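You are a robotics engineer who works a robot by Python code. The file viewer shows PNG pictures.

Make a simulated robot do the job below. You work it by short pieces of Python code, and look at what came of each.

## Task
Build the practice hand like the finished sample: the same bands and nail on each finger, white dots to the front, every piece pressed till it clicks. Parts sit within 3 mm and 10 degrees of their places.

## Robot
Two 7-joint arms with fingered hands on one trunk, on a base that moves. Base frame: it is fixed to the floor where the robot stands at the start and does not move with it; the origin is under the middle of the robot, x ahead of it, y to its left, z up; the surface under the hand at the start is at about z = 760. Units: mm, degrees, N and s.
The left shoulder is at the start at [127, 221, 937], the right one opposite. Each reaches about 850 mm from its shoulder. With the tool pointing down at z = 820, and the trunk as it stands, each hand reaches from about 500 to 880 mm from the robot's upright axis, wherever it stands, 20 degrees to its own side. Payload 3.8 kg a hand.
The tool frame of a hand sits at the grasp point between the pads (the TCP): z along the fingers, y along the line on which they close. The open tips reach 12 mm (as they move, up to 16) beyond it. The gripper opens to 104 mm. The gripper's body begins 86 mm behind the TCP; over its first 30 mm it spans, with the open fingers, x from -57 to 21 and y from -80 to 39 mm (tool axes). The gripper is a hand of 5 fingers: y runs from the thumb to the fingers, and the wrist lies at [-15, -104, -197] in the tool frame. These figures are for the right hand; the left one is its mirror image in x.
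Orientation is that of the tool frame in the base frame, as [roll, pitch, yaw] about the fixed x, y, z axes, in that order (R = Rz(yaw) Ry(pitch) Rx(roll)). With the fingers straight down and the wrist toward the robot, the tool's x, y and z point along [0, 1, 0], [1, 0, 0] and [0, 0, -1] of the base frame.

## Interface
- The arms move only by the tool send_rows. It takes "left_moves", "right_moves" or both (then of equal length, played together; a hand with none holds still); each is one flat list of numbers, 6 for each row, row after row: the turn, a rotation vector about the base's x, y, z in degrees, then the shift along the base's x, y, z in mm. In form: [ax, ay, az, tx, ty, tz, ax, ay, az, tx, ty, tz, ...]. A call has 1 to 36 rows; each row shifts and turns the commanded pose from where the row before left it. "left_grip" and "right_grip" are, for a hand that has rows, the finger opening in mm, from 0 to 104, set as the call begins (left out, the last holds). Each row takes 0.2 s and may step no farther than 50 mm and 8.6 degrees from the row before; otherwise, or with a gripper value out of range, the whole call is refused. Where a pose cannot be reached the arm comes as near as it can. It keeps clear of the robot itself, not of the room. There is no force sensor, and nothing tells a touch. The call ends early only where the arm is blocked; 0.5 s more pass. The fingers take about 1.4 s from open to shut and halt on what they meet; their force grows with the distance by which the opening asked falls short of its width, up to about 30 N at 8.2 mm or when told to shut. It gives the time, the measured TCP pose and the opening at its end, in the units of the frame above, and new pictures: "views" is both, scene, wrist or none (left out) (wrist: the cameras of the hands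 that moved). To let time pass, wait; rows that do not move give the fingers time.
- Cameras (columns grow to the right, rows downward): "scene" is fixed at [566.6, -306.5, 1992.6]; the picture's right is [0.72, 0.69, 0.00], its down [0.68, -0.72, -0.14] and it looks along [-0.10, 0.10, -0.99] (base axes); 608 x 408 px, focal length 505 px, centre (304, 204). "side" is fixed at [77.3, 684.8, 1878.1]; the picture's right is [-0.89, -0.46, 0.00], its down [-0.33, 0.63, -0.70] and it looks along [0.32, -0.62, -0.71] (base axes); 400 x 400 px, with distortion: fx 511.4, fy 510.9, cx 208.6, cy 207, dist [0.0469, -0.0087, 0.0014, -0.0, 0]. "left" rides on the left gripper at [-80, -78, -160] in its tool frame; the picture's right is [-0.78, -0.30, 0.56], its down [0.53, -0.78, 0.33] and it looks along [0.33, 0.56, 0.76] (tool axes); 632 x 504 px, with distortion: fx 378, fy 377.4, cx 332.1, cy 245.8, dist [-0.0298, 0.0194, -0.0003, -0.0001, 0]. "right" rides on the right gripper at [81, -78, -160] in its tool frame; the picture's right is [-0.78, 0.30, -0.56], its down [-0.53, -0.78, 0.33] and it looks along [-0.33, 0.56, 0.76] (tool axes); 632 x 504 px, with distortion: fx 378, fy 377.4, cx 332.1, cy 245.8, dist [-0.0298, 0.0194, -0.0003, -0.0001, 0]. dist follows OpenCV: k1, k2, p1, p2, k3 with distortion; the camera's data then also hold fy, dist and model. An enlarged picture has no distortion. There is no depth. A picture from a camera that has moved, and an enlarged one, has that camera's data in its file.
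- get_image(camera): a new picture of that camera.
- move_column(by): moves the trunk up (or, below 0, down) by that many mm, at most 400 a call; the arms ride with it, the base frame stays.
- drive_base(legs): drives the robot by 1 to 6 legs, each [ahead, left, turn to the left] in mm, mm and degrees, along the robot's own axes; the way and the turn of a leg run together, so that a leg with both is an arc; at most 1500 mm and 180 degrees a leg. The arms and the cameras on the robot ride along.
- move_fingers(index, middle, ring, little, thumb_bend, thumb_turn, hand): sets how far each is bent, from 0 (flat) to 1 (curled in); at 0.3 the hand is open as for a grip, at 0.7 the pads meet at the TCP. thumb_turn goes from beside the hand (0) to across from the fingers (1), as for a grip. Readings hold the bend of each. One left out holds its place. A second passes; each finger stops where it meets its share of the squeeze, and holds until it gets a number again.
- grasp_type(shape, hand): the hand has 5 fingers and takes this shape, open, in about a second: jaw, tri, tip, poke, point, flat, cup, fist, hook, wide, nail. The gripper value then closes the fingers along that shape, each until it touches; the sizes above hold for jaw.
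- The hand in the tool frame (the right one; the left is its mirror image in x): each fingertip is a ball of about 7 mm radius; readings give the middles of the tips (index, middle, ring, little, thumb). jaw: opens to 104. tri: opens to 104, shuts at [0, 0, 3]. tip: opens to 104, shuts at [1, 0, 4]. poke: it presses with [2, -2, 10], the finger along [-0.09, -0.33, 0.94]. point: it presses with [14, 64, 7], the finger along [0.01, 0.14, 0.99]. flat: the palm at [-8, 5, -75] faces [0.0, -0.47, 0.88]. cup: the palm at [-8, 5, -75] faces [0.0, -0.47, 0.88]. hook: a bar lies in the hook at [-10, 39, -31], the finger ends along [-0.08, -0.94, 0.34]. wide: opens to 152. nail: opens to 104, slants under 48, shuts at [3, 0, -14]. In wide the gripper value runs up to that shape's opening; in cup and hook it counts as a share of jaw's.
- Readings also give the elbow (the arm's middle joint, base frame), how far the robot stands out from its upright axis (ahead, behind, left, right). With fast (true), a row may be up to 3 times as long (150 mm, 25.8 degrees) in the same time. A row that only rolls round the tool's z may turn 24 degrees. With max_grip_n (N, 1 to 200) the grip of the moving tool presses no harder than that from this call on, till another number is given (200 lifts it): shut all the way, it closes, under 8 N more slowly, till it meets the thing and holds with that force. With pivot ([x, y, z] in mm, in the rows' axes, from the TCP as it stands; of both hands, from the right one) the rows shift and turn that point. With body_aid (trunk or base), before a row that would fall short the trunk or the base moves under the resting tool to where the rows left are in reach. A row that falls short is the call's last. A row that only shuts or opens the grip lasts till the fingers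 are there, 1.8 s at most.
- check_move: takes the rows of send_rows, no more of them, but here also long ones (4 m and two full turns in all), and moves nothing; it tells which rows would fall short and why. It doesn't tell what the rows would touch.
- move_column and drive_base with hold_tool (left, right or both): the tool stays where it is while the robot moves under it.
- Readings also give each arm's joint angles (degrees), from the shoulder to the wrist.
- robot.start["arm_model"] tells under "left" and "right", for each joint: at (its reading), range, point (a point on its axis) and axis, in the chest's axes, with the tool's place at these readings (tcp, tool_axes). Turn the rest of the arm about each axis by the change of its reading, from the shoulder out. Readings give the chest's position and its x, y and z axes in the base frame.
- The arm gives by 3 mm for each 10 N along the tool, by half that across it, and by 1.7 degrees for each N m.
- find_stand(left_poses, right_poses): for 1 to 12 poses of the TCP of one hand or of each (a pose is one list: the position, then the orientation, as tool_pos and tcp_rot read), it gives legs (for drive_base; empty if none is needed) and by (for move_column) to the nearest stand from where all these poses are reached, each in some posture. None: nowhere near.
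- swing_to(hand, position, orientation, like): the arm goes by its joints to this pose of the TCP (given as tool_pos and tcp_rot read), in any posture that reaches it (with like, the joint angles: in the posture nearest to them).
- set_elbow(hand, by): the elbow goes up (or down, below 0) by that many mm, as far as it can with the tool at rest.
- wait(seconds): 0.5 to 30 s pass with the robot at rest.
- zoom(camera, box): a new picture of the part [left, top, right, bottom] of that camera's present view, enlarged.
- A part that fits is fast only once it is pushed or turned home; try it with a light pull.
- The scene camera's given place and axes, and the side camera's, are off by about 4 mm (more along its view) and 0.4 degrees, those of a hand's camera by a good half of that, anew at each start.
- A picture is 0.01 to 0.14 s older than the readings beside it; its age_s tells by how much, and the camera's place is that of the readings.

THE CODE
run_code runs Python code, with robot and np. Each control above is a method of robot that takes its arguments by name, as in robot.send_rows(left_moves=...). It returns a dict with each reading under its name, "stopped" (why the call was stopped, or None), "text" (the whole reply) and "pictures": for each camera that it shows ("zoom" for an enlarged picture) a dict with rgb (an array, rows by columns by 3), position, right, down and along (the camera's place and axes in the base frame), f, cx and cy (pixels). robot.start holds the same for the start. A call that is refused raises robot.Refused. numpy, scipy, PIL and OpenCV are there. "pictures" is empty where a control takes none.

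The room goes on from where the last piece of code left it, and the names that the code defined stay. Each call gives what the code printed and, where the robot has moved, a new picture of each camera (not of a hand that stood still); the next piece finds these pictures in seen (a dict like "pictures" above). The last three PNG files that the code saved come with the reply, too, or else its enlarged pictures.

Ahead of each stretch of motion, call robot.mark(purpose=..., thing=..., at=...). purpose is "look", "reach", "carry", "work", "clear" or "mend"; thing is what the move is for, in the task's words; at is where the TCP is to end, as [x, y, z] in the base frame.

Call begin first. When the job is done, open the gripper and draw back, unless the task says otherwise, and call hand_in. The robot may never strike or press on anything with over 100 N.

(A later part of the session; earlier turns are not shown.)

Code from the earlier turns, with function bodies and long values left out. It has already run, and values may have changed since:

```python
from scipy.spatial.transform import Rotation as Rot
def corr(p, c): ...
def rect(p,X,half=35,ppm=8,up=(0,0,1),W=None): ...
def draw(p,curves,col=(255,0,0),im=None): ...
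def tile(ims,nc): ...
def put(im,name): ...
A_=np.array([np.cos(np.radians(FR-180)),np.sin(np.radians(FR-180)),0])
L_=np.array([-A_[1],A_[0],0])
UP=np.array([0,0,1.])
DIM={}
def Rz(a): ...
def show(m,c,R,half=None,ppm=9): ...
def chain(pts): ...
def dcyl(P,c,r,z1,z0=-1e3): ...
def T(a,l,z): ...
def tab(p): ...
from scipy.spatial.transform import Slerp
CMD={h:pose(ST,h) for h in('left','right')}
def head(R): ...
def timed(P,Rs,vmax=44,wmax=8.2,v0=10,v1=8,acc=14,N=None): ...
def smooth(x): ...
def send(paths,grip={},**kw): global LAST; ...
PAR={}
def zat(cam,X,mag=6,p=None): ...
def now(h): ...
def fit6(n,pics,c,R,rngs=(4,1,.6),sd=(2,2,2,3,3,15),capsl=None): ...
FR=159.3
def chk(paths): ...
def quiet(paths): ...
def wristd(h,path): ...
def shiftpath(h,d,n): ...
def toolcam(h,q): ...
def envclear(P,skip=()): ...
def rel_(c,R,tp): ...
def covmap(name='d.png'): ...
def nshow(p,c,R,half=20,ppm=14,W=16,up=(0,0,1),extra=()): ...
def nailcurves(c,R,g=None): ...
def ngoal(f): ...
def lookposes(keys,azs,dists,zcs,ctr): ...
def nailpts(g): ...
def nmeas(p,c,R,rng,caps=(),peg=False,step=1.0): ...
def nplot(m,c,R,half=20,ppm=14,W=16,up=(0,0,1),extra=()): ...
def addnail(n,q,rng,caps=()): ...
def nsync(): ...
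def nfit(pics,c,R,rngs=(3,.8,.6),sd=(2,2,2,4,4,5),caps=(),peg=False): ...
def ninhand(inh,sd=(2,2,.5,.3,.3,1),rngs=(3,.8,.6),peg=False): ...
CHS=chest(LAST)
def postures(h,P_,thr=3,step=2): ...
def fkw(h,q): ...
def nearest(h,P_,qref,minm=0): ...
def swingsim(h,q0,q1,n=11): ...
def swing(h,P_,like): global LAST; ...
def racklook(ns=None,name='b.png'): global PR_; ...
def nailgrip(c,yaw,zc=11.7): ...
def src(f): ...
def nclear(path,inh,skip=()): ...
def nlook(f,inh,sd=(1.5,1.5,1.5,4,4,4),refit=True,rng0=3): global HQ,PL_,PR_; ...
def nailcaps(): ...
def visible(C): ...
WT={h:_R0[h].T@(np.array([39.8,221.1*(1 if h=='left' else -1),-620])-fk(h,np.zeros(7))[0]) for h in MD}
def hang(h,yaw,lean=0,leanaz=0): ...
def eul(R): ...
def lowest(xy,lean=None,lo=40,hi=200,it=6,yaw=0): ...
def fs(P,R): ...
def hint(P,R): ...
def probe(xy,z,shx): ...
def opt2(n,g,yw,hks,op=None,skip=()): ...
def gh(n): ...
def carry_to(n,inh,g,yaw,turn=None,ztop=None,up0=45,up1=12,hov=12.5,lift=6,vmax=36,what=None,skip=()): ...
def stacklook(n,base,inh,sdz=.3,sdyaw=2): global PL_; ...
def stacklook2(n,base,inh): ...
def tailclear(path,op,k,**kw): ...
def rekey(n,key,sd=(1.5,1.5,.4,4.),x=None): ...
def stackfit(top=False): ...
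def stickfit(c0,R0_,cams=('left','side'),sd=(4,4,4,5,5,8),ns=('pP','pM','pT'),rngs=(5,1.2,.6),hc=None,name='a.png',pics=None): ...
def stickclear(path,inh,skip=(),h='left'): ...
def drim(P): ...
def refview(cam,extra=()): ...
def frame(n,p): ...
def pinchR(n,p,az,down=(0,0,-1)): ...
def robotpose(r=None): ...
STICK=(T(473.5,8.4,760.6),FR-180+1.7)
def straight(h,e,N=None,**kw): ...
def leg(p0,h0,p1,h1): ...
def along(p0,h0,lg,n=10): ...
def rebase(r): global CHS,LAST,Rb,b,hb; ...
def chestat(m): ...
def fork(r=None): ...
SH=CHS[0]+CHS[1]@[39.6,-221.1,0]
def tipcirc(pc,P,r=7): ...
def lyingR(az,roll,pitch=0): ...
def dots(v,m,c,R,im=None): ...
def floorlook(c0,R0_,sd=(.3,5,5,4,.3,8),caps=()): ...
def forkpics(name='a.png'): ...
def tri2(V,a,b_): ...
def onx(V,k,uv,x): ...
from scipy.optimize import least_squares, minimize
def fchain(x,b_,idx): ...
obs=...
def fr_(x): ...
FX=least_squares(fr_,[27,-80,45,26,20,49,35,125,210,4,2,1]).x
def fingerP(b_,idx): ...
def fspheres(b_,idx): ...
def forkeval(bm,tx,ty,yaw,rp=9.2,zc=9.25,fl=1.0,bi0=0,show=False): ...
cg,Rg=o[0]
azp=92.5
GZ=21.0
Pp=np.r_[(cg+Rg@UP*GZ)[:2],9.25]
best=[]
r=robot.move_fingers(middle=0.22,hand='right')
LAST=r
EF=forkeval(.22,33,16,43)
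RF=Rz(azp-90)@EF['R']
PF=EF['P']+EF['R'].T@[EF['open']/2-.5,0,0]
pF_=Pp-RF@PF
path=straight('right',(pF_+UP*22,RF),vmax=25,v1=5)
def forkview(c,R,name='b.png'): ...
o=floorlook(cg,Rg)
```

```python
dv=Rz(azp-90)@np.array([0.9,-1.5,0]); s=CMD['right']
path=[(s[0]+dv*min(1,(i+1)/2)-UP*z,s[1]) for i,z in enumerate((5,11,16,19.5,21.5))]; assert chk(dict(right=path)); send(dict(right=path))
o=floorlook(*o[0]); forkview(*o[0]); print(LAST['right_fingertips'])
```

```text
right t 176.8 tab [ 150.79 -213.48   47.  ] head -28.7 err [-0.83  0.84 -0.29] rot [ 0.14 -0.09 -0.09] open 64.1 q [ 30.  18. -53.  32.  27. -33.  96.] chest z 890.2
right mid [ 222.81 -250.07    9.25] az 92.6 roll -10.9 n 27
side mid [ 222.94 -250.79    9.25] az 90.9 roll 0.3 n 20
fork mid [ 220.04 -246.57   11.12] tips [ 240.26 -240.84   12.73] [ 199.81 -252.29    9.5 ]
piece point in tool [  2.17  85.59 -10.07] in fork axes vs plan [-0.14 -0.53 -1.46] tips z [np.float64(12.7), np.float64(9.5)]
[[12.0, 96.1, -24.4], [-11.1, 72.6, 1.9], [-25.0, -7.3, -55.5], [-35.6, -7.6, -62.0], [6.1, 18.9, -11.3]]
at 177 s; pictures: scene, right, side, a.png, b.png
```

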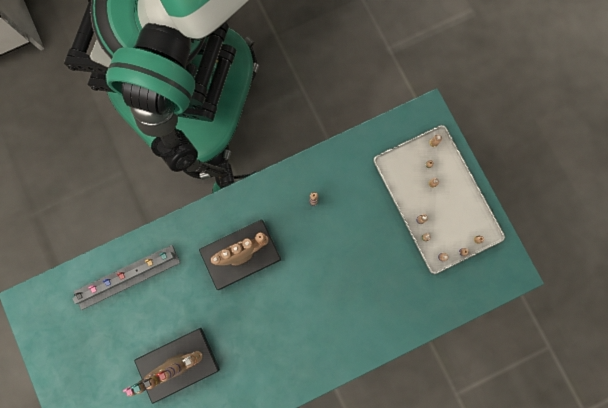

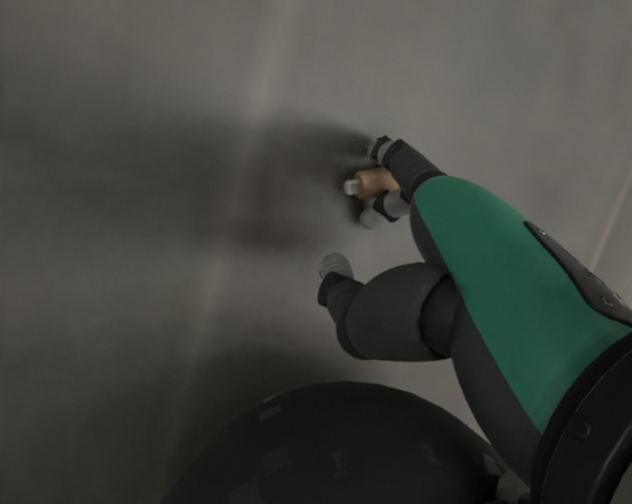

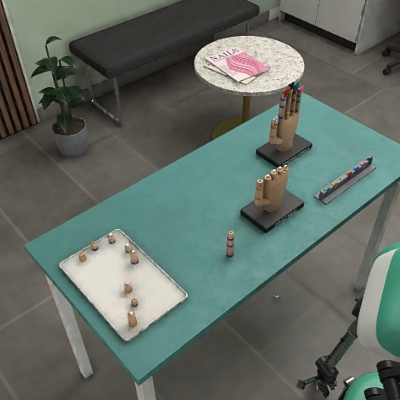

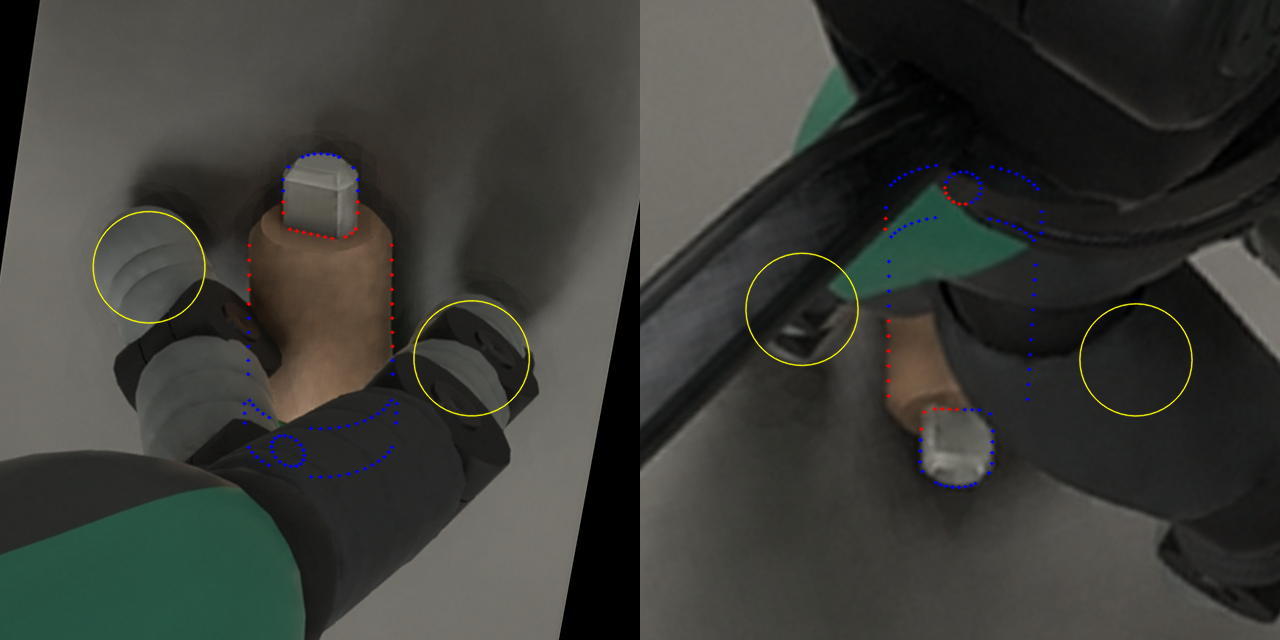

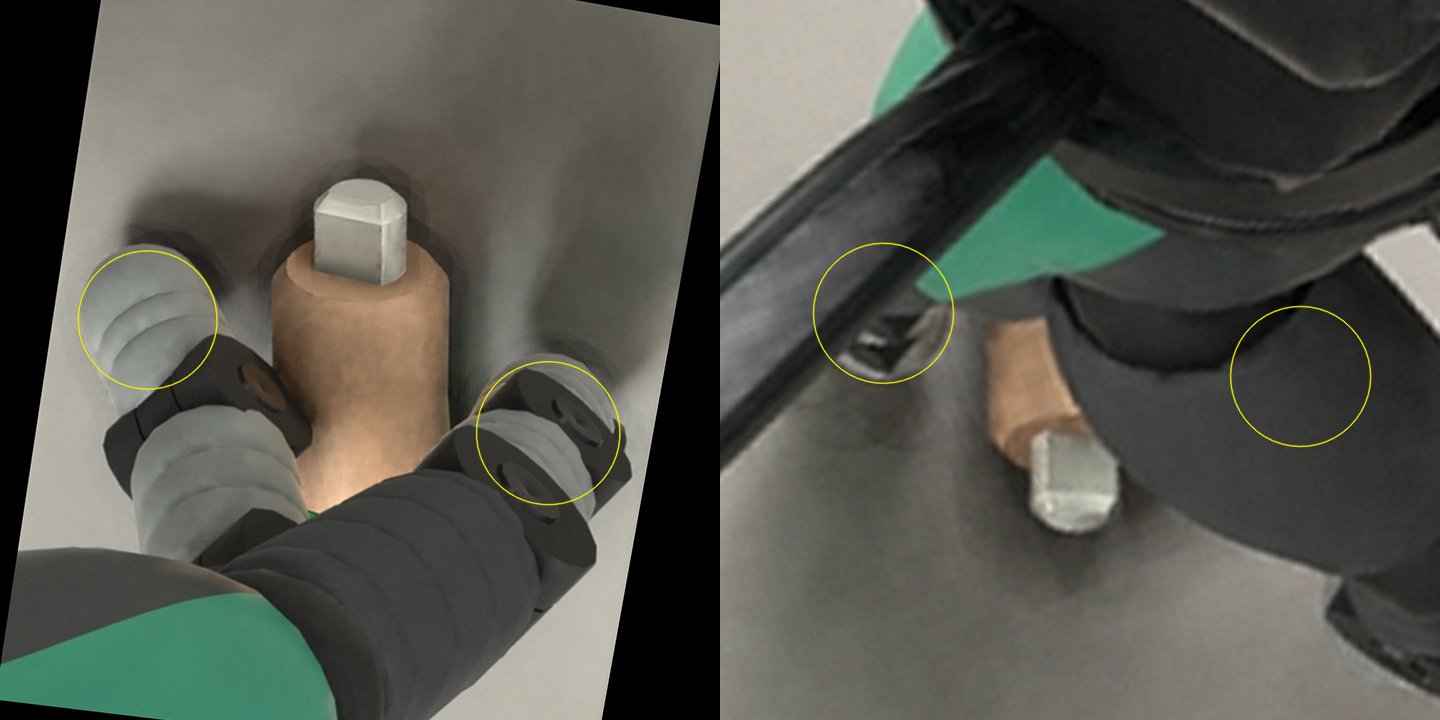

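```python
send(dict(right=shiftpath('right',-UP*1.6,1)),max_grip_n=9)
r=robot.move_fingers(index=0.10,hand='right'); LAST=r; print(r['right_bend'],r['right_fingertips'],r['clock'],r['stopped'])
o=floorlook(*o[0]); forkview(*o[0])
```

```text
right t 177.6 tab [ 151.98 -213.78   45.3 ] head -28.6 err [ 0.36  0.53 -0.39] rot [-0.37 -0.63  0.07] open 64.1 q [ 31.  17. -53.  31.  27. -33.  96.] chest z 890.4
[0.05, 0.23, 0.95, 0.96, 0.85, 1.0] [[10.9, 89.1, -16.6], [-12.5, 71.2, 2.2], [-25.0, -7.3, -55.5], [-35.6, -7.6, -62.0], [6.0, 18.5, -11.2]] 178.9 None
right mid [ 221.24 -249.18    9.25] az 101.2 roll -10.9 n 23
side mid [ 219.09 -246.75    9.25] az 92.2 roll -3.0 n 17
fork mid [ 215.26 -246.81    9.24] tips [ 231.27 -239.8     9.44] [ 199.25 -253.82    9.05]
piece point in tool [ 2.06 81.96 -9.01] in fork axes vs plan [-2.67  2.04 -0.31] tips z [np.float64(9.4), np.float64(9.0)]
at 179 s; pictures: scene, right, side, a.png, b.png
```

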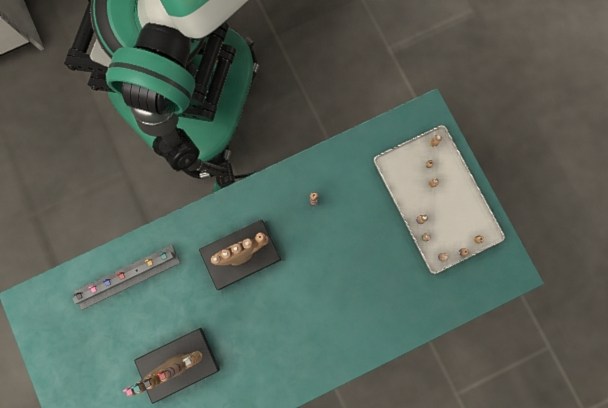

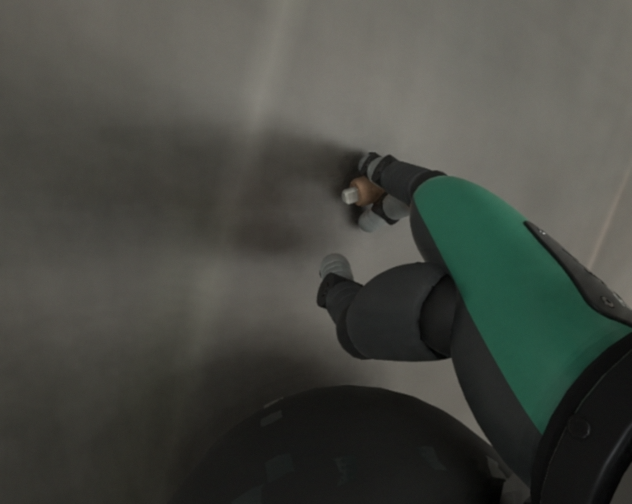

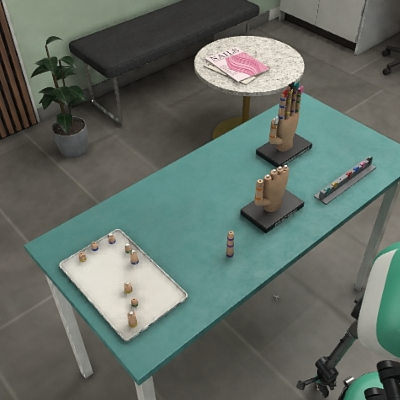

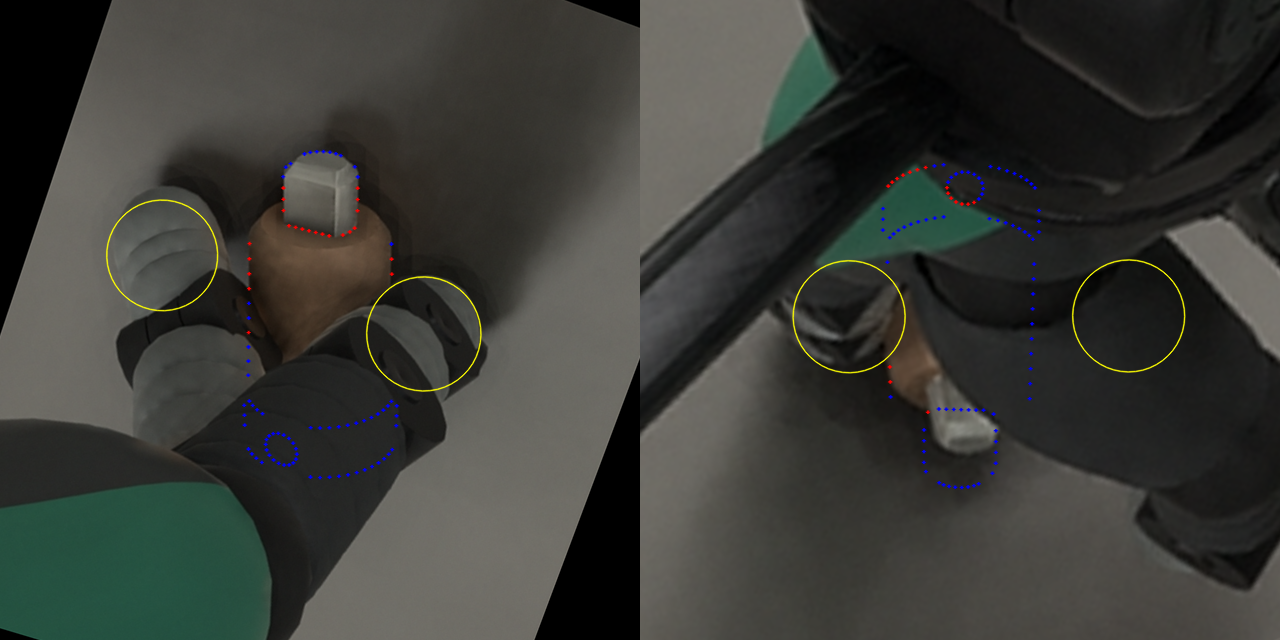

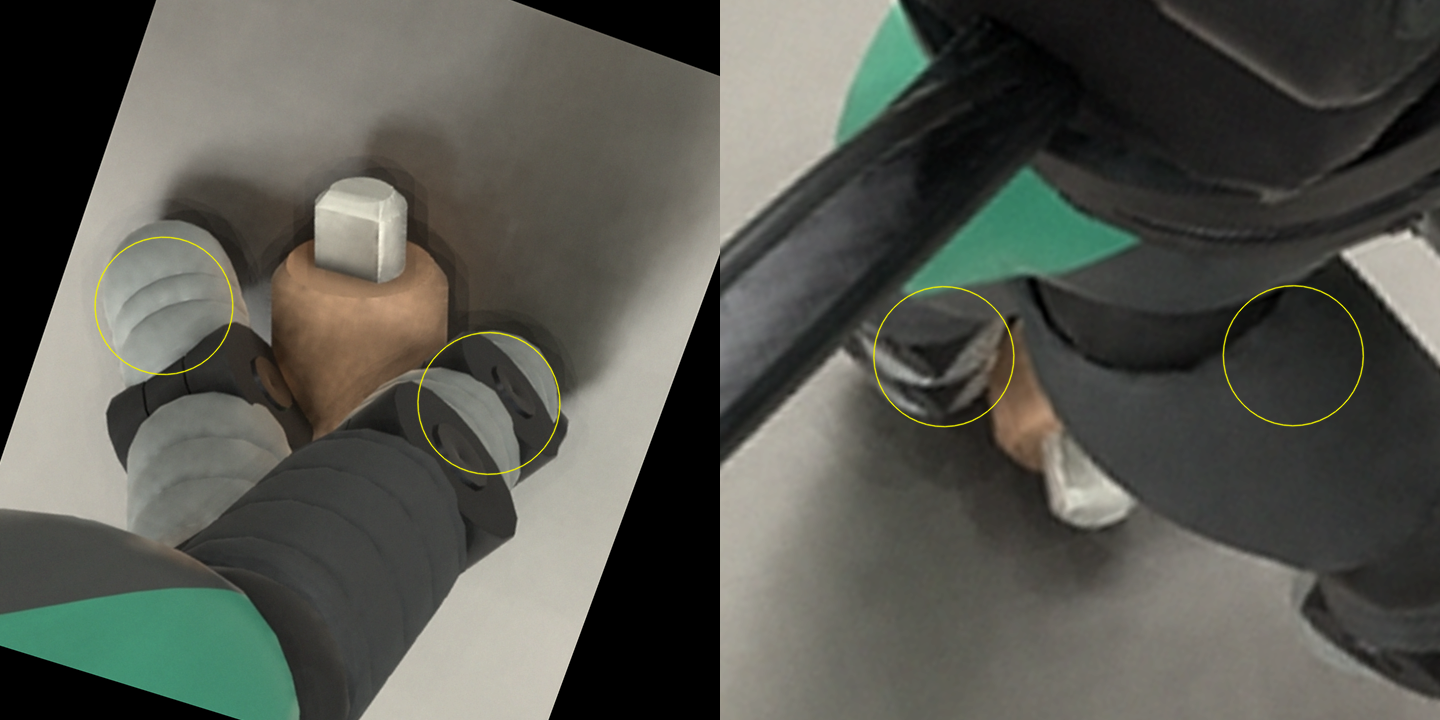

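```python
def forkhold(n,inh,sd=(2,2,2,5,5,3),name='b.png',rngs=(3,1,.6,.5),size=36):
    p,R=now('right'); q=zat('right',p+R@(inh[0]+inh[1]@UP*DIM[n]['L']*.7),mag=5); pc=toolcam('right',q)
    bd=LAST['right_bend']; caps=[(s[:3],s[3]+.8) for s in np.r_[fspheres(bd[0],1),fspheres(bd[1],0)][::2]]+[(np.array([x,24,-78.]),15) for x in(10,-6,-22)]
    c,Rr_,x,s,ms=fit6(n,[pc],inh[0],inh[1],rngs,sd,caps)
    v=rect(pc,inh[0]+inh[1]@UP*DIM[n]['L']*.7,size,10,up=inh[1][:,2]); im=np.clip(dots(v,ms[0],c,Rr_).astype(float)*1.5,0,255).astype(np.uint8); put(im,name)
    print('in fork',c,Rr_[:,2],'change',x,'bend',bd[:2],'tips',LAST['right_fingertips'][:2]); return c,Rr_
GIH=forkhold('gP',rel_(*o[0],now('right')),sd=(.5,2,2,2,2,3),name='a.png')
s=CMD['right']; send(dict(right=[(s[0]+UP*z,s[1]) for z in(2,5,9,14)]))
GIH2=forkhold('gP',GIH)
```

```text
in fork [-10.82  97.14 -15.94] [ 0.61 -0.72  0.34] change [-0.03 -0.15 -0.08 -0.12 -0.16  0.01] bend [0.05, 0.23] tips [[10.9, 89.1, -16.6], [-12.5, 71.2, 2.2]]
right t 180.2 tab [ 151.56 -213.51   59.2 ] head -28.5 err [-0.07  0.8  -0.49] rot [ 0.11 -0.19  0.03] open 55.4 q [ 28.  23. -53.  42.  25. -38. 100.] chest z 890.2
in fork [ -8.56  98.18 -15.71] [ 0.51 -0.76  0.41] change [-1.6   1.77  0.7   7.24  0.57  0.23] bend [0.06, 0.23] tips [[12.0, 88.8, -16.7], [-11.0, 72.7, 1.3]]
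at 181 s; pictures: scene, right, side, a.png, b.png
```

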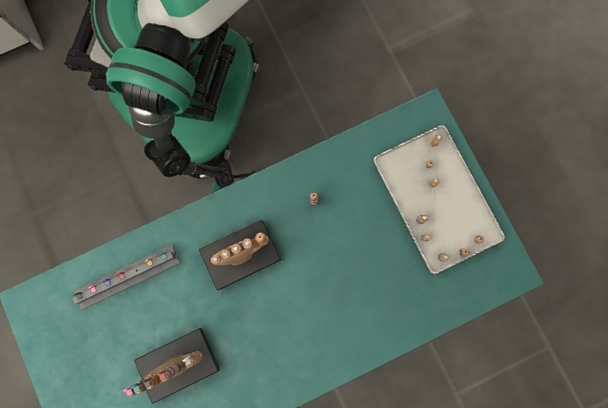

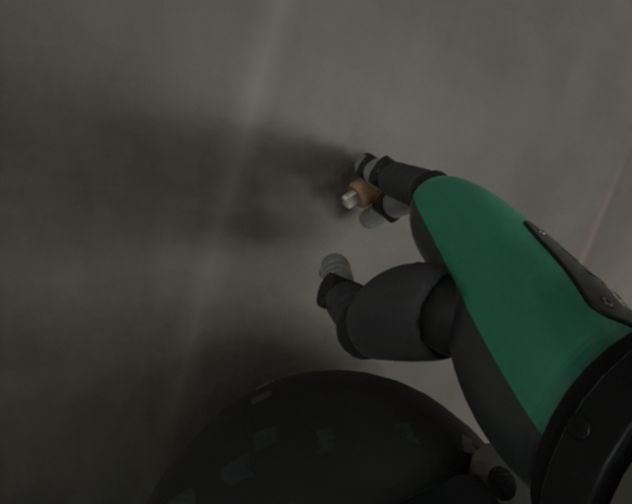

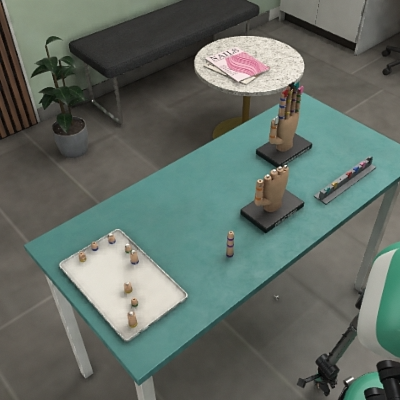

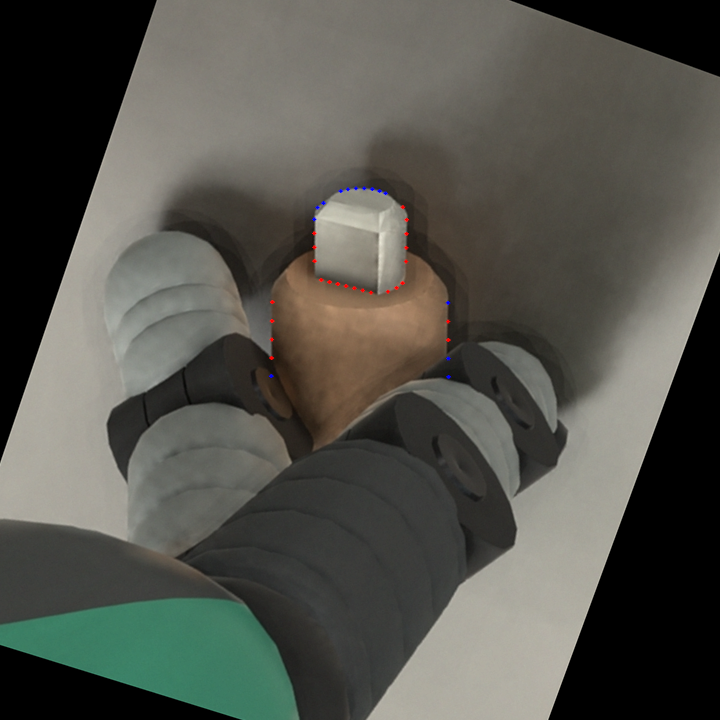

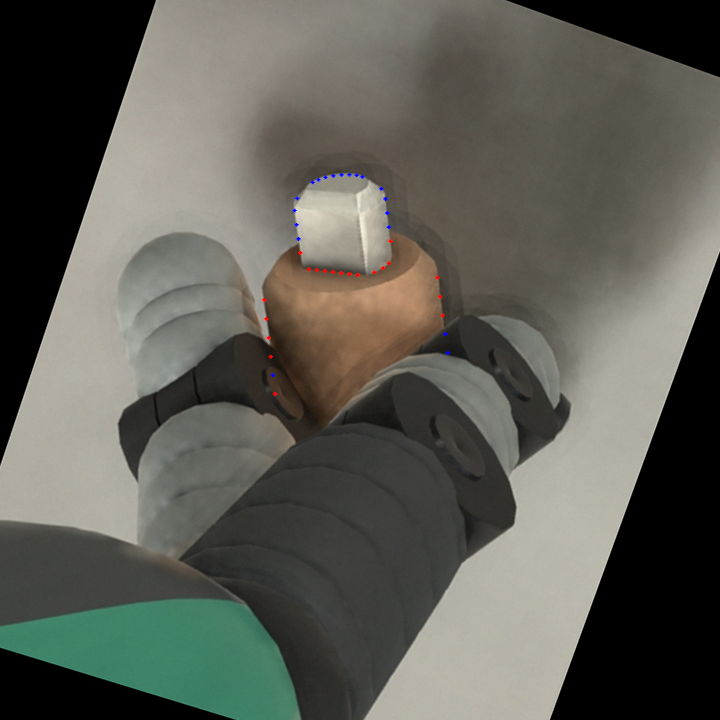

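```python
s=CMD['right']; send(dict(right=[(s[0]+UP*z,s[1]) for z in np.linspace(2.5,25,10)]))
GIH3=forkhold('gP',GIH2)
```

```text
right t 183.7 tab [ 151.59 -212.75   84.  ] head -28.5 err [-0.03  1.56 -0.69] rot [ 0.11 -0.19  0.03] open 56.0 q [ 24.  29. -54.  56.  24. -43. 105.] chest z 889.9
in fork [ -7.56  99.62 -16.71] [ 0.45 -0.79  0.41] change [-0.54  1.68 -0.98  3.12  2.33 -0.04] bend [0.06, 0.22] tips [[13.3, 88.6, -15.4], [-10.9, 72.5, 0.7]]
at 184 s; pictures: scene, right, side, b.png
```

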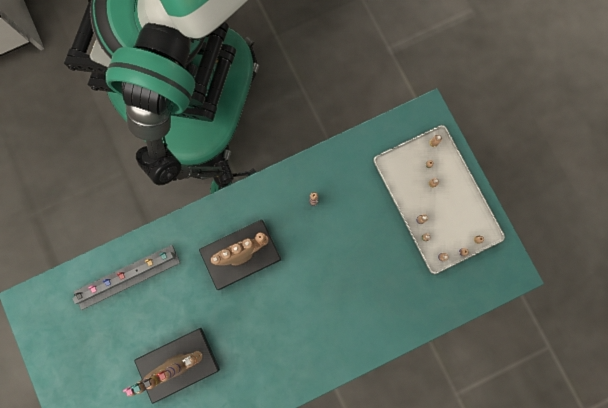

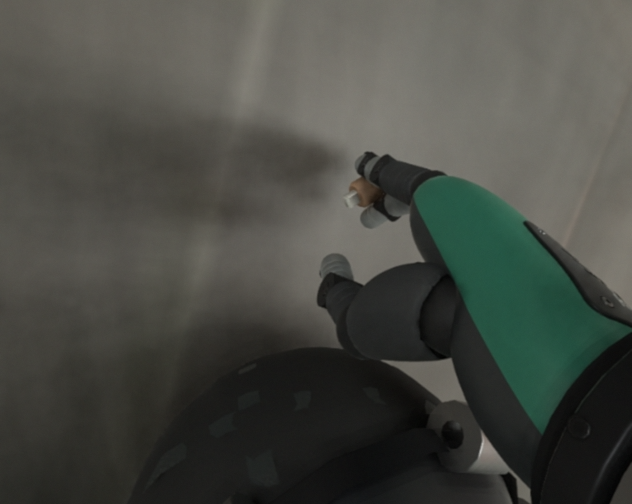

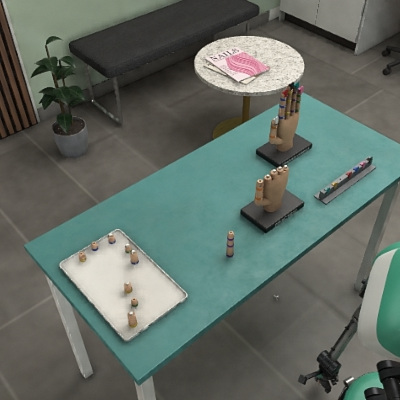

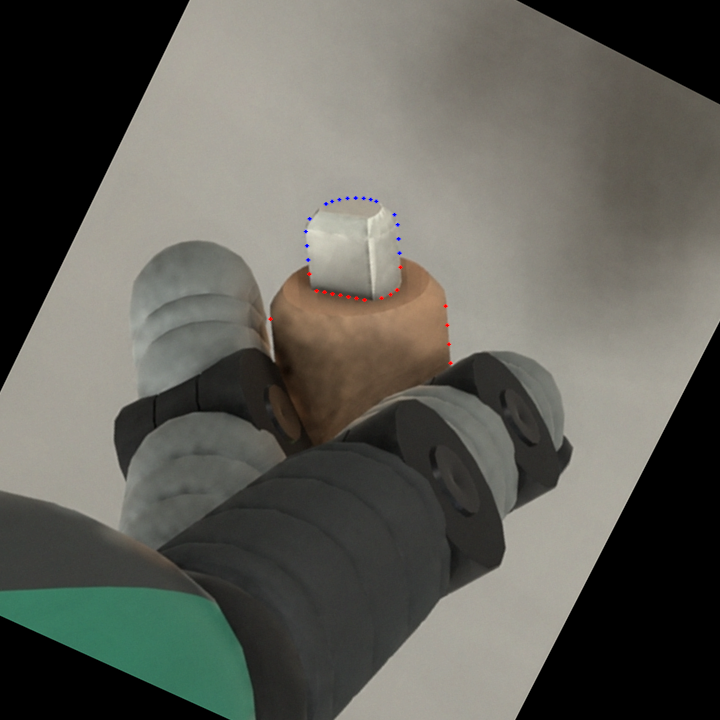

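```python
s=CMD['right']; send(dict(right=[(s[0]+UP*z,s[1]) for z in np.linspace(3,36,12)]))
GIH4=forkhold('gP',GIH3); print(GIH4[0]+GIH4[1]@UP*21)
def forkS(bd=None):
    bd=bd or LAST['right_bend']; S_=list(np.r_[fspheres(bd[0],1)[::2],fspheres(bd[1],0)[::2]])
    S_+=chain([(-28,27,-77,10),(-27,34,-28,10),(-26,8,-27,9.5),(-25.6,-6.4,-55,7.5)])+chain([(-46,22,-84,10),(-42,30,-36,10),(-39,6,-36,9.5),(-36,-8,-61,7.5)])
    S_+=chain([(6,18,-11,7.4),(4,-2,-19,9),(2,-22,-44,12),(3,-27,-78,19)])
    for x in(8,-10,-28,-44): S_+=chain([(x,24,-80,15),(x,-40,-118,17)])
    S_+=chain([(-15,-45,-125,38),(-15,-104,-197,42)])+[(81,-78,-160,22)]
    return np.array(S_)
S_=forkS(); hgt=(S_[:,:3]-GIH4[0])@GIH4[1][:,2]-S_[:,3]; w=WT['right']-GIH4[0]; w-=GIH4[1][:,2]*(w@GIH4[1][:,2]); w/=np.linalg.norm(w); back=(S_[:,:3]-GIH4[0])@w
for k in np.argsort(hgt)[:60:4]: print(round(hgt[k],1),round(back[k]),S_[k].round())
```

```text
right t 186.4 tab [ 150.86 -212.81  120.1 ] head -28.5 err [-0.76  1.5  -0.59] rot [ 0.11 -0.19  0.03] open 56.4 q [ 20.  36. -53.  70.  23. -49. 109.] chest z 889.9
in fork [ -7.84 100.21 -16.47] [ 0.46 -0.78  0.41] change [-0.41 -0.26 -0.5  -0.4  -0.79 -0.24] bend [0.06, 0.22] tips [[13.3, 88.6, -15.4], [-10.9, 72.5, 0.7]]
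[ 1.88 83.75 -7.79]
1.7 100 [-44.  24. -80.  15.]
6.8 110 [-44.  14. -86.  15.]
9.1 97 [-28.  24. -80.  15.]
10.3 7 [ 11.  87. -21.   7.]
11.3 44 [-10.  60. -43.   8.]
12.0 120 [-44.   4. -92.  16.]
12.5 104 [-28.  17. -84.  15.]
13.0 93 [-28.  27. -77.  10.]
13.5 24 [-10.  68. -24.   8.]
14.0 80 [-44.  26. -58.  10.]
14.5 18 [-10.  70. -18.   7.]
15.4 127 [-44.  -3. -96.  16.]
16.0 36 [ 11.  67. -42.   8.]
16.9 39 [ 11.  64. -45.   8.]
17.6 70 [-43.  28. -47.  10.]
at 186 s; pictures: scene, right, side, b.png
```

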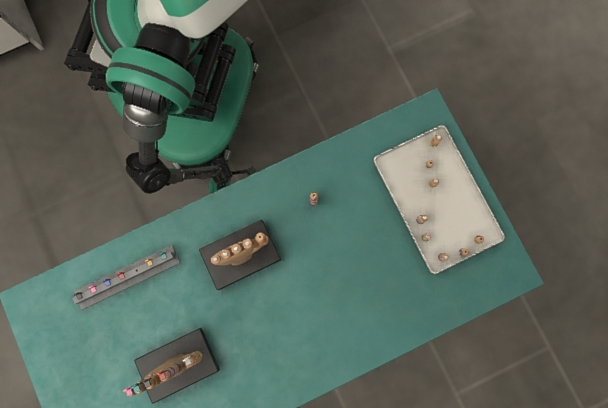

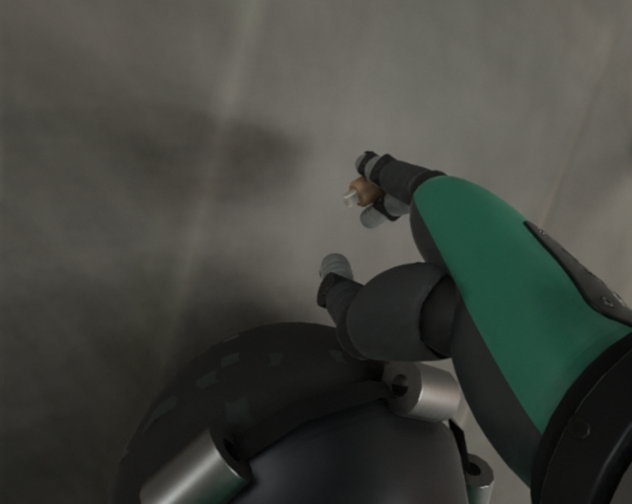

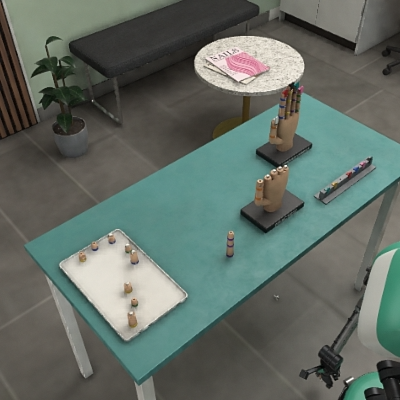

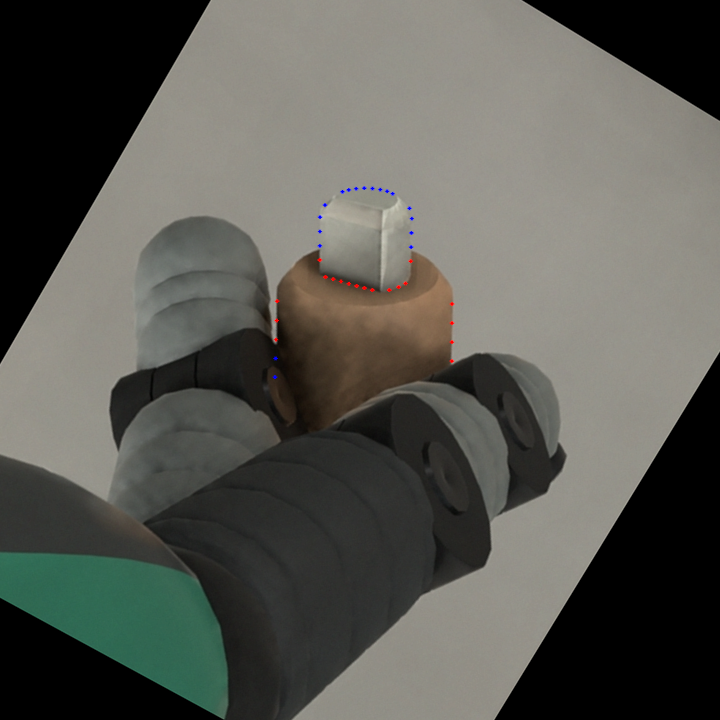

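```python
GSET=T(410,110,760.6)
robot.mark(purpose='carry',thing='green base piece',at=[float(x) for x in GSET+UP*20])
s=CMD['right']; send(dict(right=[(s[0]+UP*z+A_*z*0.0,s[1]) for z in(12,32,55,70)]))
r=robot.move_column(by=280); rebase(r); SH=CHS[0]+CHS[1]@[39.6,-221.1,0]; print('shoulder',tab(SH),'elbow',tab(np.array(r['right_elbow'])))
GIH5=forkhold('gP',GIH4); print(GIH5[0]+GIH5[1]@UP*21)
```

```text
right t 187.6 tab [ 151.53 -212.88  188.5 ] head -28.5 err [-0.09  1.43 -2.19] rot [ 0.05 -0.06  0.11] open 56.4 q [ 15.  48. -51.  92.  24. -58. 115.] chest z 891.2
robot [-183.6 -196.8    0. ] rel heading 48.0 chest [-246.6, -121.8, 1207.7] [0.8872, 0.4535, -0.0849] [-280.0, 176.0] stopped None
left t 191.6 tab [-91.8  361.49 920.4 ] head 14.7 err [0. 0. 0.] rot [0. 0. 0.] open 28.0 q [  13.   54.   -3.  110. -113.   72.  166.] chest z 1207.7
right t 191.6 tab [ 150.02 -213.98  469.2 ] head -28.6 err [0. 0. 0.] rot [0. 0. 0.] open 56.7 q [  0.  23. -30.  62.  19. -61.  87.] chest z 1207.7
shoulder [   2.61 -320.48 1204.34] elbow [  78.7  -383.97  930.7 ]
in fork [ -8.27 100.66 -16.73] [ 0.47 -0.78  0.4 ] change [ 0.07 -0.12 -0.65 -0.83  0.25 -0.04] bend [0.05, 0.22] tips [[12.7, 89.7, -17.2], [-11.3, 74.3, 0.8]]
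[ 1.67 84.19 -8.28]
at 192 s; pictures: scene, right, left, side, b.png
```

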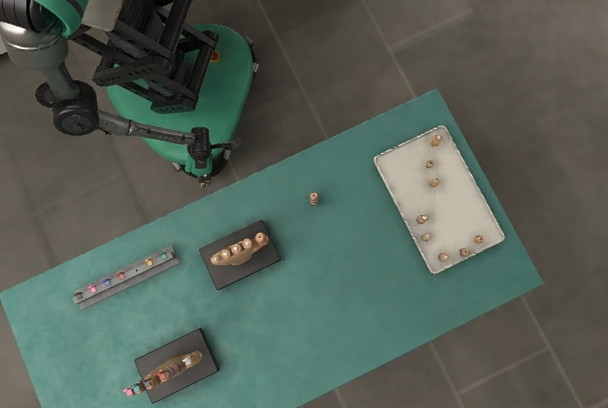

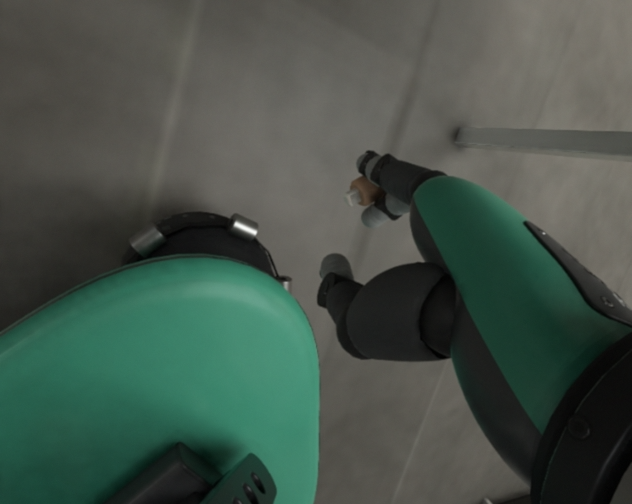

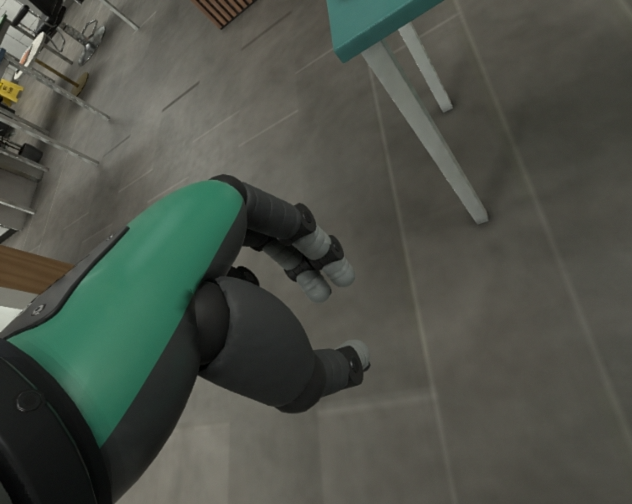

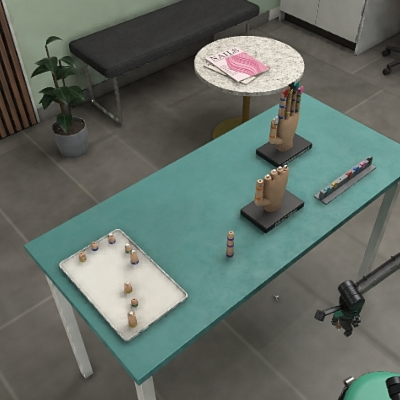

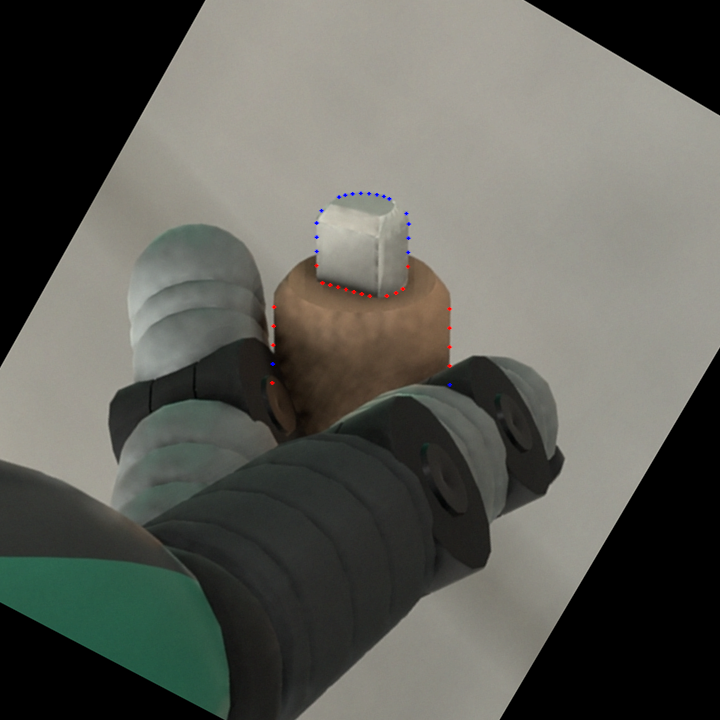

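```python
def slab(P):
    a=P[:,:3]@A_; l=P[:,:3]@L_; d=np.c_[np.maximum(np.abs(a-622.5)-267.5,0),np.maximum(np.abs(l+175)-595,0),np.maximum(np.abs(P[:,2]-742)-19,0)]
    return np.linalg.norm(d,axis=1)-P[:,3]
def tableclear(P):
    d={'slab':slab(P).min()}
    if P[:,2].max()>760:
        k=P[:,2]>745; Q=P[k]; d.update([envclear(Q)[::-1]])
        if STICK is not None: d['stick']=dcyl(Q,STICK[0],10.3,STICK[0][2]+94).min()
        a=Q[:,:3]@A_; l=Q[:,:3]@L_; d['rack']=(np.linalg.norm(np.c_[np.maximum(np.abs(a-442)-24,0),np.maximum(np.abs(l+478)-130,0),np.maximum(Q[:,2]-811,0)],axis=1)-Q[:,3]).min()
    k=min(d,key=d.get); return d[k],k
def forkclear(path,extra=(),S_=None):
    S_=forkS() if S_ is None else S_; S_=np.r_[S_,np.array(extra).reshape(-1,4)]; pp=[CMD['right']]+list(path); out=[]
    for a,b_ in zip(pp[:-1],pp[1:]):
        for t in(.5,1):
            R=Slerp([0,1],Rot.from_matrix([a[1],b_[1]]))(t).as_matrix(); out.append(tableclear(np.c_[S_[:,:3]@R.T+a[0]+(b_[0]-a[0])*t,S_[:,3]]))
    print('clear',[(round(min(out[2*i][0],out[2*i+1][0])),min(out[2*i],out[2*i+1])[1]) for i in range(len(path))]); return min(o[0] for o in out)
def bez(pts,n=80):
    from math import comb
    t=np.linspace(0,1,n)[:,None]; m=len(pts)-1; return sum(comb(m,i)*(1-t)**(m-i)*t**i*np.array(p) for i,p in enumerate(pts))
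def pointpath(pt,pts,R1,u0=0,u1=1,h='right',R0_=None,**kw):
    """the tool point pt runs along a Bezier curve while the tool turns to R1"""
    s=CMD[h]; X=bez([s[0]+s[1]@pt]+list(pts)); d=np.r_[0,np.cumsum(np.linalg.norm(np.diff(X,axis=0),axis=1))]; u=np.clip((d/d[-1]-u0)/(u1-u0),0,1); u=.5*u+.5*smooth(u)
    Rs=Slerp([0,1],Rot.from_matrix([s[1],R1]))(u).as_matrix(); return timed(X-Rs@pt,Rs,**kw)
GIH=GIH5; pin=GIH[0]+GIH[1]@UP*21
def upright(inh,az):
    """tool orientation with the held piece upright and the fork pointing to the table azimuth az"""
    return pinchR(-inh[1][:,2],inh[0]-WT['right'],az+FR-180)
for th,l_ in((25,110),(10,100)):
    R1=upright(GIH,th); end=T(410,l_,760.6+21+22)
    path=pointpath(pin,[T(250,-200,620),T(270,l_-60,900),T(400,l_,880),end],R1,0,.8,vmax=40,wmax=7,acc=10,v1=6)
    print(th,len(path),np.degrees(Rot.from_matrix(R1@CMD['right'][1].T).magnitude()).round(),quiet(dict(right=path)).split('\n')[0],wristd('right',path).round()); forkclear(path,[(*(GIH[0]+GIH[1]@UP*z),10) for z in(9,20,30)])
    postures('right',path[-1],step=6)
```

```text
25 26 132.0 right hand would fall short: row 18, 19, 20, 21, 22, 23 (row 18: the arm would meet the robot's body; short by 17.0 mm and 4.0 degrees; another posture of the arm reaches the last pose; with body_aid the robot looks for a place from which the rows are in reach) [549. 527. 499. 473. 451. 431. 415. 401. 389. 379. 371. 365. 361. 358. 358. 360. 365. 372. 382. 398. 415. 432. 455. 475. 489. 496.]
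clear [(127, 'slab'), (120, 'slab'), (102, 'slab'), (94, 'slab'), (90, 'slab'), (91, 'slab'), (96, 'slab'), (107, 'slab'), (108, 'slab'), (102, 'slab'), (95, 'slab'), (87, 'slab'), (77, 'slab'), (70, 'slab'), (64, 'slab'), (59, 'slab'), (53, 'slab'), (48, 'slab'), (44, 'slab'), (43, 'slab'), (49, 'slab'), (59, 'slab'), (58, 'slab'), (44, 'slab'), (30, 'slab'), (21, 'slab')]
0 240 [  75.   29. -124.   86.  -16.  -81.  -76.] elbow [ 257. -220. 1098.] m 23.0
0 270 [ 51.  35. -89.  86. -35. -72. -94.] elbow [ 233. -282. 1027.] m 43.0
0 300 [  27.   29.  -55.   86.  -52.  -59. -109.] elbow [ 169. -315.  962.] m 27.0
0 330 [  12.   13.  -29.   86.  -68.  -42. -121.] elbow [  80. -311.  922.] m 14.0
1 270 [ 51.  35. -89.  86. 145.  72.  86.] elbow [ 233. -282. 1027.] m 19.0
1 300 [ 27.  29. -55.  86. 128.  59.  71.] elbow [ 169. -315.  962.] m 27.0
1 330 [ 12.  13. -29.  86. 112.  42.  59.] elbow [  80. -311.  922.] m 14.0
10 27 142.0 right hand would fall short: row 17, 18, 19, 20, 21, 22, 23 (row 17: the arm would meet the robot's body; short by 20.0 mm and 6.0 degrees; another posture of the arm reaches the last pose; with body_aid the robot looks for a place from which the rows are in reach) [548. 526. 499. 474. 452. 433. 417. 403. 391. 382. 374. 369. 366. 365. 366. 369. 375. 383. 393. 407. 426. 447. 465. 487. 507. 520. 527.]
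clear [(128, 'slab'), (120, 'slab'), (105, 'slab'), (99, 'slab'), (97, 'slab'), (97, 'slab'), (103, 'slab'), (113, 'slab'), (116, 'slab'), (110, 'slab'), (103, 'slab'), (95, 'slab'), (85, 'slab'), (77, 'slab'), (71, 'slab'), (66, 'slab'), (62, 'slab'), (56, 'slab'), (49, 'slab'), (44, 'slab'), (43, 'slab'), (49, 'slab'), (58, 'slab'), (59, 'slab'), (44, 'slab'), (30, 'slab'), (21, 'slab')]
0 240 [  72.   20. -119.   76.   -4.  -90.  -79.] elbow [ 231. -183. 1082.] m 25.0
0 270 [ 52.  25. -88.  76. -28. -85. -95.] elbow [ 211. -233. 1016.] m 30.0
0 300 [  32.   19.  -58.   76.  -51.  -74. -109.] elbow [ 153. -261.  959.] m 26.0
0 330 [  18.    5.  -31.   76.  -72.  -59. -118.] elbow [  74. -259.  926.] m 11.0
1 270 [ 52.  25. -88.  76. 152.  85.  85.] elbow [ 211. -233. 1016.] m 12.0
1 300 [ 32.  19. -58.  76. 129.  74.  71.] elbow [ 153. -261.  959.] m 26.0
1 330 [ 18.   5. -31.  76. 108.  59.  62.] elbow [  74. -259.  926.] m 11.0
at 192 s; pictures: scene, side
```

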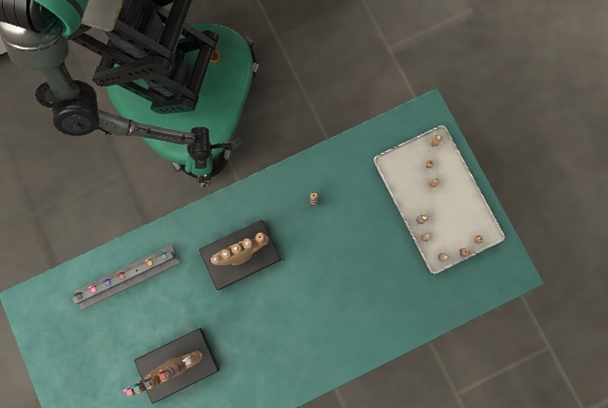

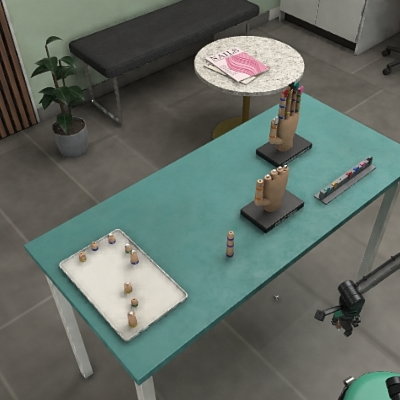

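```python
cands=[]
for th,a_,l_,c1,c2,u1 in((45,395,120,T(270,-200,620),T(300,60,880),.85),(55,395,130,T(270,-200,620),T(300,60,880),.85),(45,395,120,T(280,-120,600),T(290,120,860),.9)):
    R1=upright(GIH,th); end=T(a_,l_,760.6+21+20)
    path=pointpath(pin,[c1,c2,T(a_-10,l_,870),end],R1,0,u1,vmax=40,wmax=7,acc=10,v1=6); tx=quiet(dict(right=path+[(path[-1][0]-UP*z,R1) for z in(10,22)]))
    print(th,len(path),tx.split('\n')[0]); forkclear(path+[(path[-1][0]-UP*20,R1)]); cands.append(path)
```

```text
45 24 every row is in reach
clear [(125, 'slab'), (117, 'slab'), (95, 'slab'), (80, 'slab'), (72, 'slab'), (71, 'slab'), (76, 'slab'), (84, 'slab'), (80, 'slab'), (76, 'slab'), (69, 'slab'), (61, 'slab'), (52, 'slab'), (44, 'slab'), (39, 'slab'), (32, 'slab'), (29, 'slab'), (30, 'slab'), (41, 'slab'), (56, 'slab'), (63, 'slab'), (52, 'slab'), (38, 'slab'), (29, 'slab'), (9, 'slab')]
55 23 every row is in reach
clear [(125, 'slab'), (116, 'slab'), (93, 'slab'), (77, 'slab'), (67, 'slab'), (66, 'slab'), (73, 'slab'), (76, 'slab'), (72, 'slab'), (67, 'slab'), (61, 'slab'), (53, 'slab'), (44, 'slab'), (38, 'slab'), (31, 'slab'), (27, 'slab'), (29, 'slab'), (41, 'slab'), (56, 'slab'), (63, 'slab'), (52, 'slab'), (38, 'slab'), (29, 'slab'), (9, 'slab')]
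45 23 every row is in reach
clear [(125, 'slab'), (117, 'slab'), (95, 'slab'), (79, 'slab'), (69, 'slab'), (65, 'slab'), (67, 'slab'), (75, 'slab'), (81, 'slab'), (77, 'slab'), (73, 'slab'), (66, 'slab'), (56, 'slab'), (45, 'slab'), (38, 'slab'), (31, 'slab'), (25, 'slab'), (26, 'slab'), (40, 'slab'), (55, 'slab'), (52, 'slab'), (38, 'slab'), (29, 'slab'), (9, 'slab')]
at 192 s; pictures: scene, side
```

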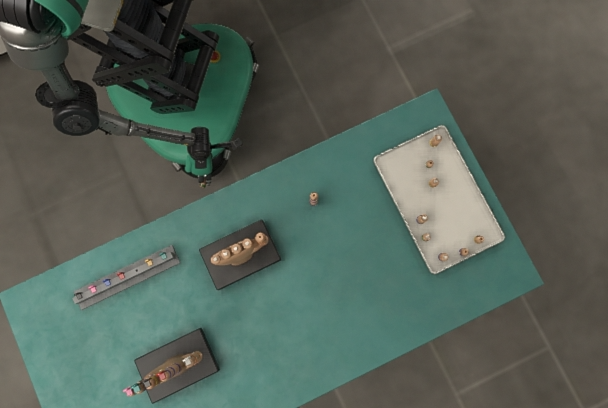

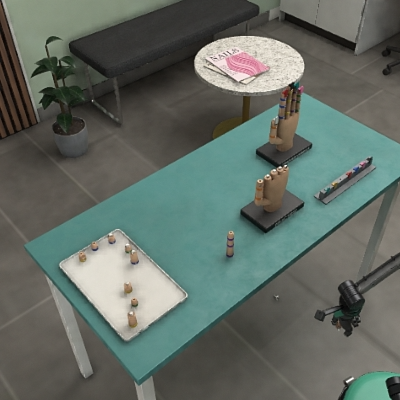

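```python
R1=upright(GIH,45); GSET=T(400,120,760.6); end=GSET+UP*(21+18)
path=pointpath(pin,[T(268,-200,620),T(295,60,880),T(390,120,870),end],R1,0,.85,vmax=40,wmax=7,acc=10,v1=6); assert chk(dict(right=path)); assert forkclear(path)>15
send(dict(right=path)); GIH6=forkhold('gP',GIH,name='b.png')
p,R=now('right'); c,Rg_=p+R@GIH6[0],R@GIH6[1]; bd=LAST['right_bend']; caps=[(p+R@s[:3],s[3]+.5) for s in forkS()[::2]]
qs=[zat(cam,c+UP*18,mag=8 if cam!='left' else 6) for cam in('side','scene','left')]; qs=[q for q in qs if q is not None]; print([q['cam'] for q in qs])
c2,R2,x,s,ms=fit6('gP',[corr(q,PAR[q['cam']]) for q in qs[:2]],c,Rg_,(5,1.2,.6),(3,3,3,5,5,8),caps); print(tab(c),tab(c2),tab(R2@UP*57.3),x,s)
put(tile([show(m,c2,R2,36,9) for m in ms],2),'a.png')
```

```text
clear [(125, 'slab'), (117, 'slab'), (95, 'slab'), (81, 'slab'), (73, 'slab'), (72, 'slab'), (77, 'slab'), (85, 'slab'), (81, 'slab'), (77, 'slab'), (70, 'slab'), (62, 'slab'), (52, 'slab'), (45, 'slab'), (39, 'slab'), (33, 'slab'), (29, 'slab'), (31, 'slab'), (42, 'slab'), (56, 'slab'), (62, 'slab'), (50, 'slab'), (36, 'slab'), (27, 'slab')]
right t 197.0 tab [351.24 115.51 868.2 ] head 14.1 err [0.63 0.36 0.06] rot [-0.21 -0.06  0.19] open 57.2 q [  1.   0.  -2.  91.  23.  -6. 128.] chest z 1209.5
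in fork [ -9.51 100.86 -16.86] [ 0.49 -0.76  0.43] change [ 0.44 -0.87 -0.8  -0.32 -2.13 -1.03] bend [0.05, 0.22] tips [[10.7, 89.6, -17.6], [-12.1, 74.7, 0.3]]
['side', 'scene']
[399.12 120.02 779.24] [399.26 121.03 776.7 ] [ 1.91 -1.57 57.25] [-0.74 -0.79 -2.51 -2.18  1.49  4.04] [0.08 0.13 0.13 0.25 0.2  2.49]
at 197 s; pictures: scene, right, side, b.png, a.png
```

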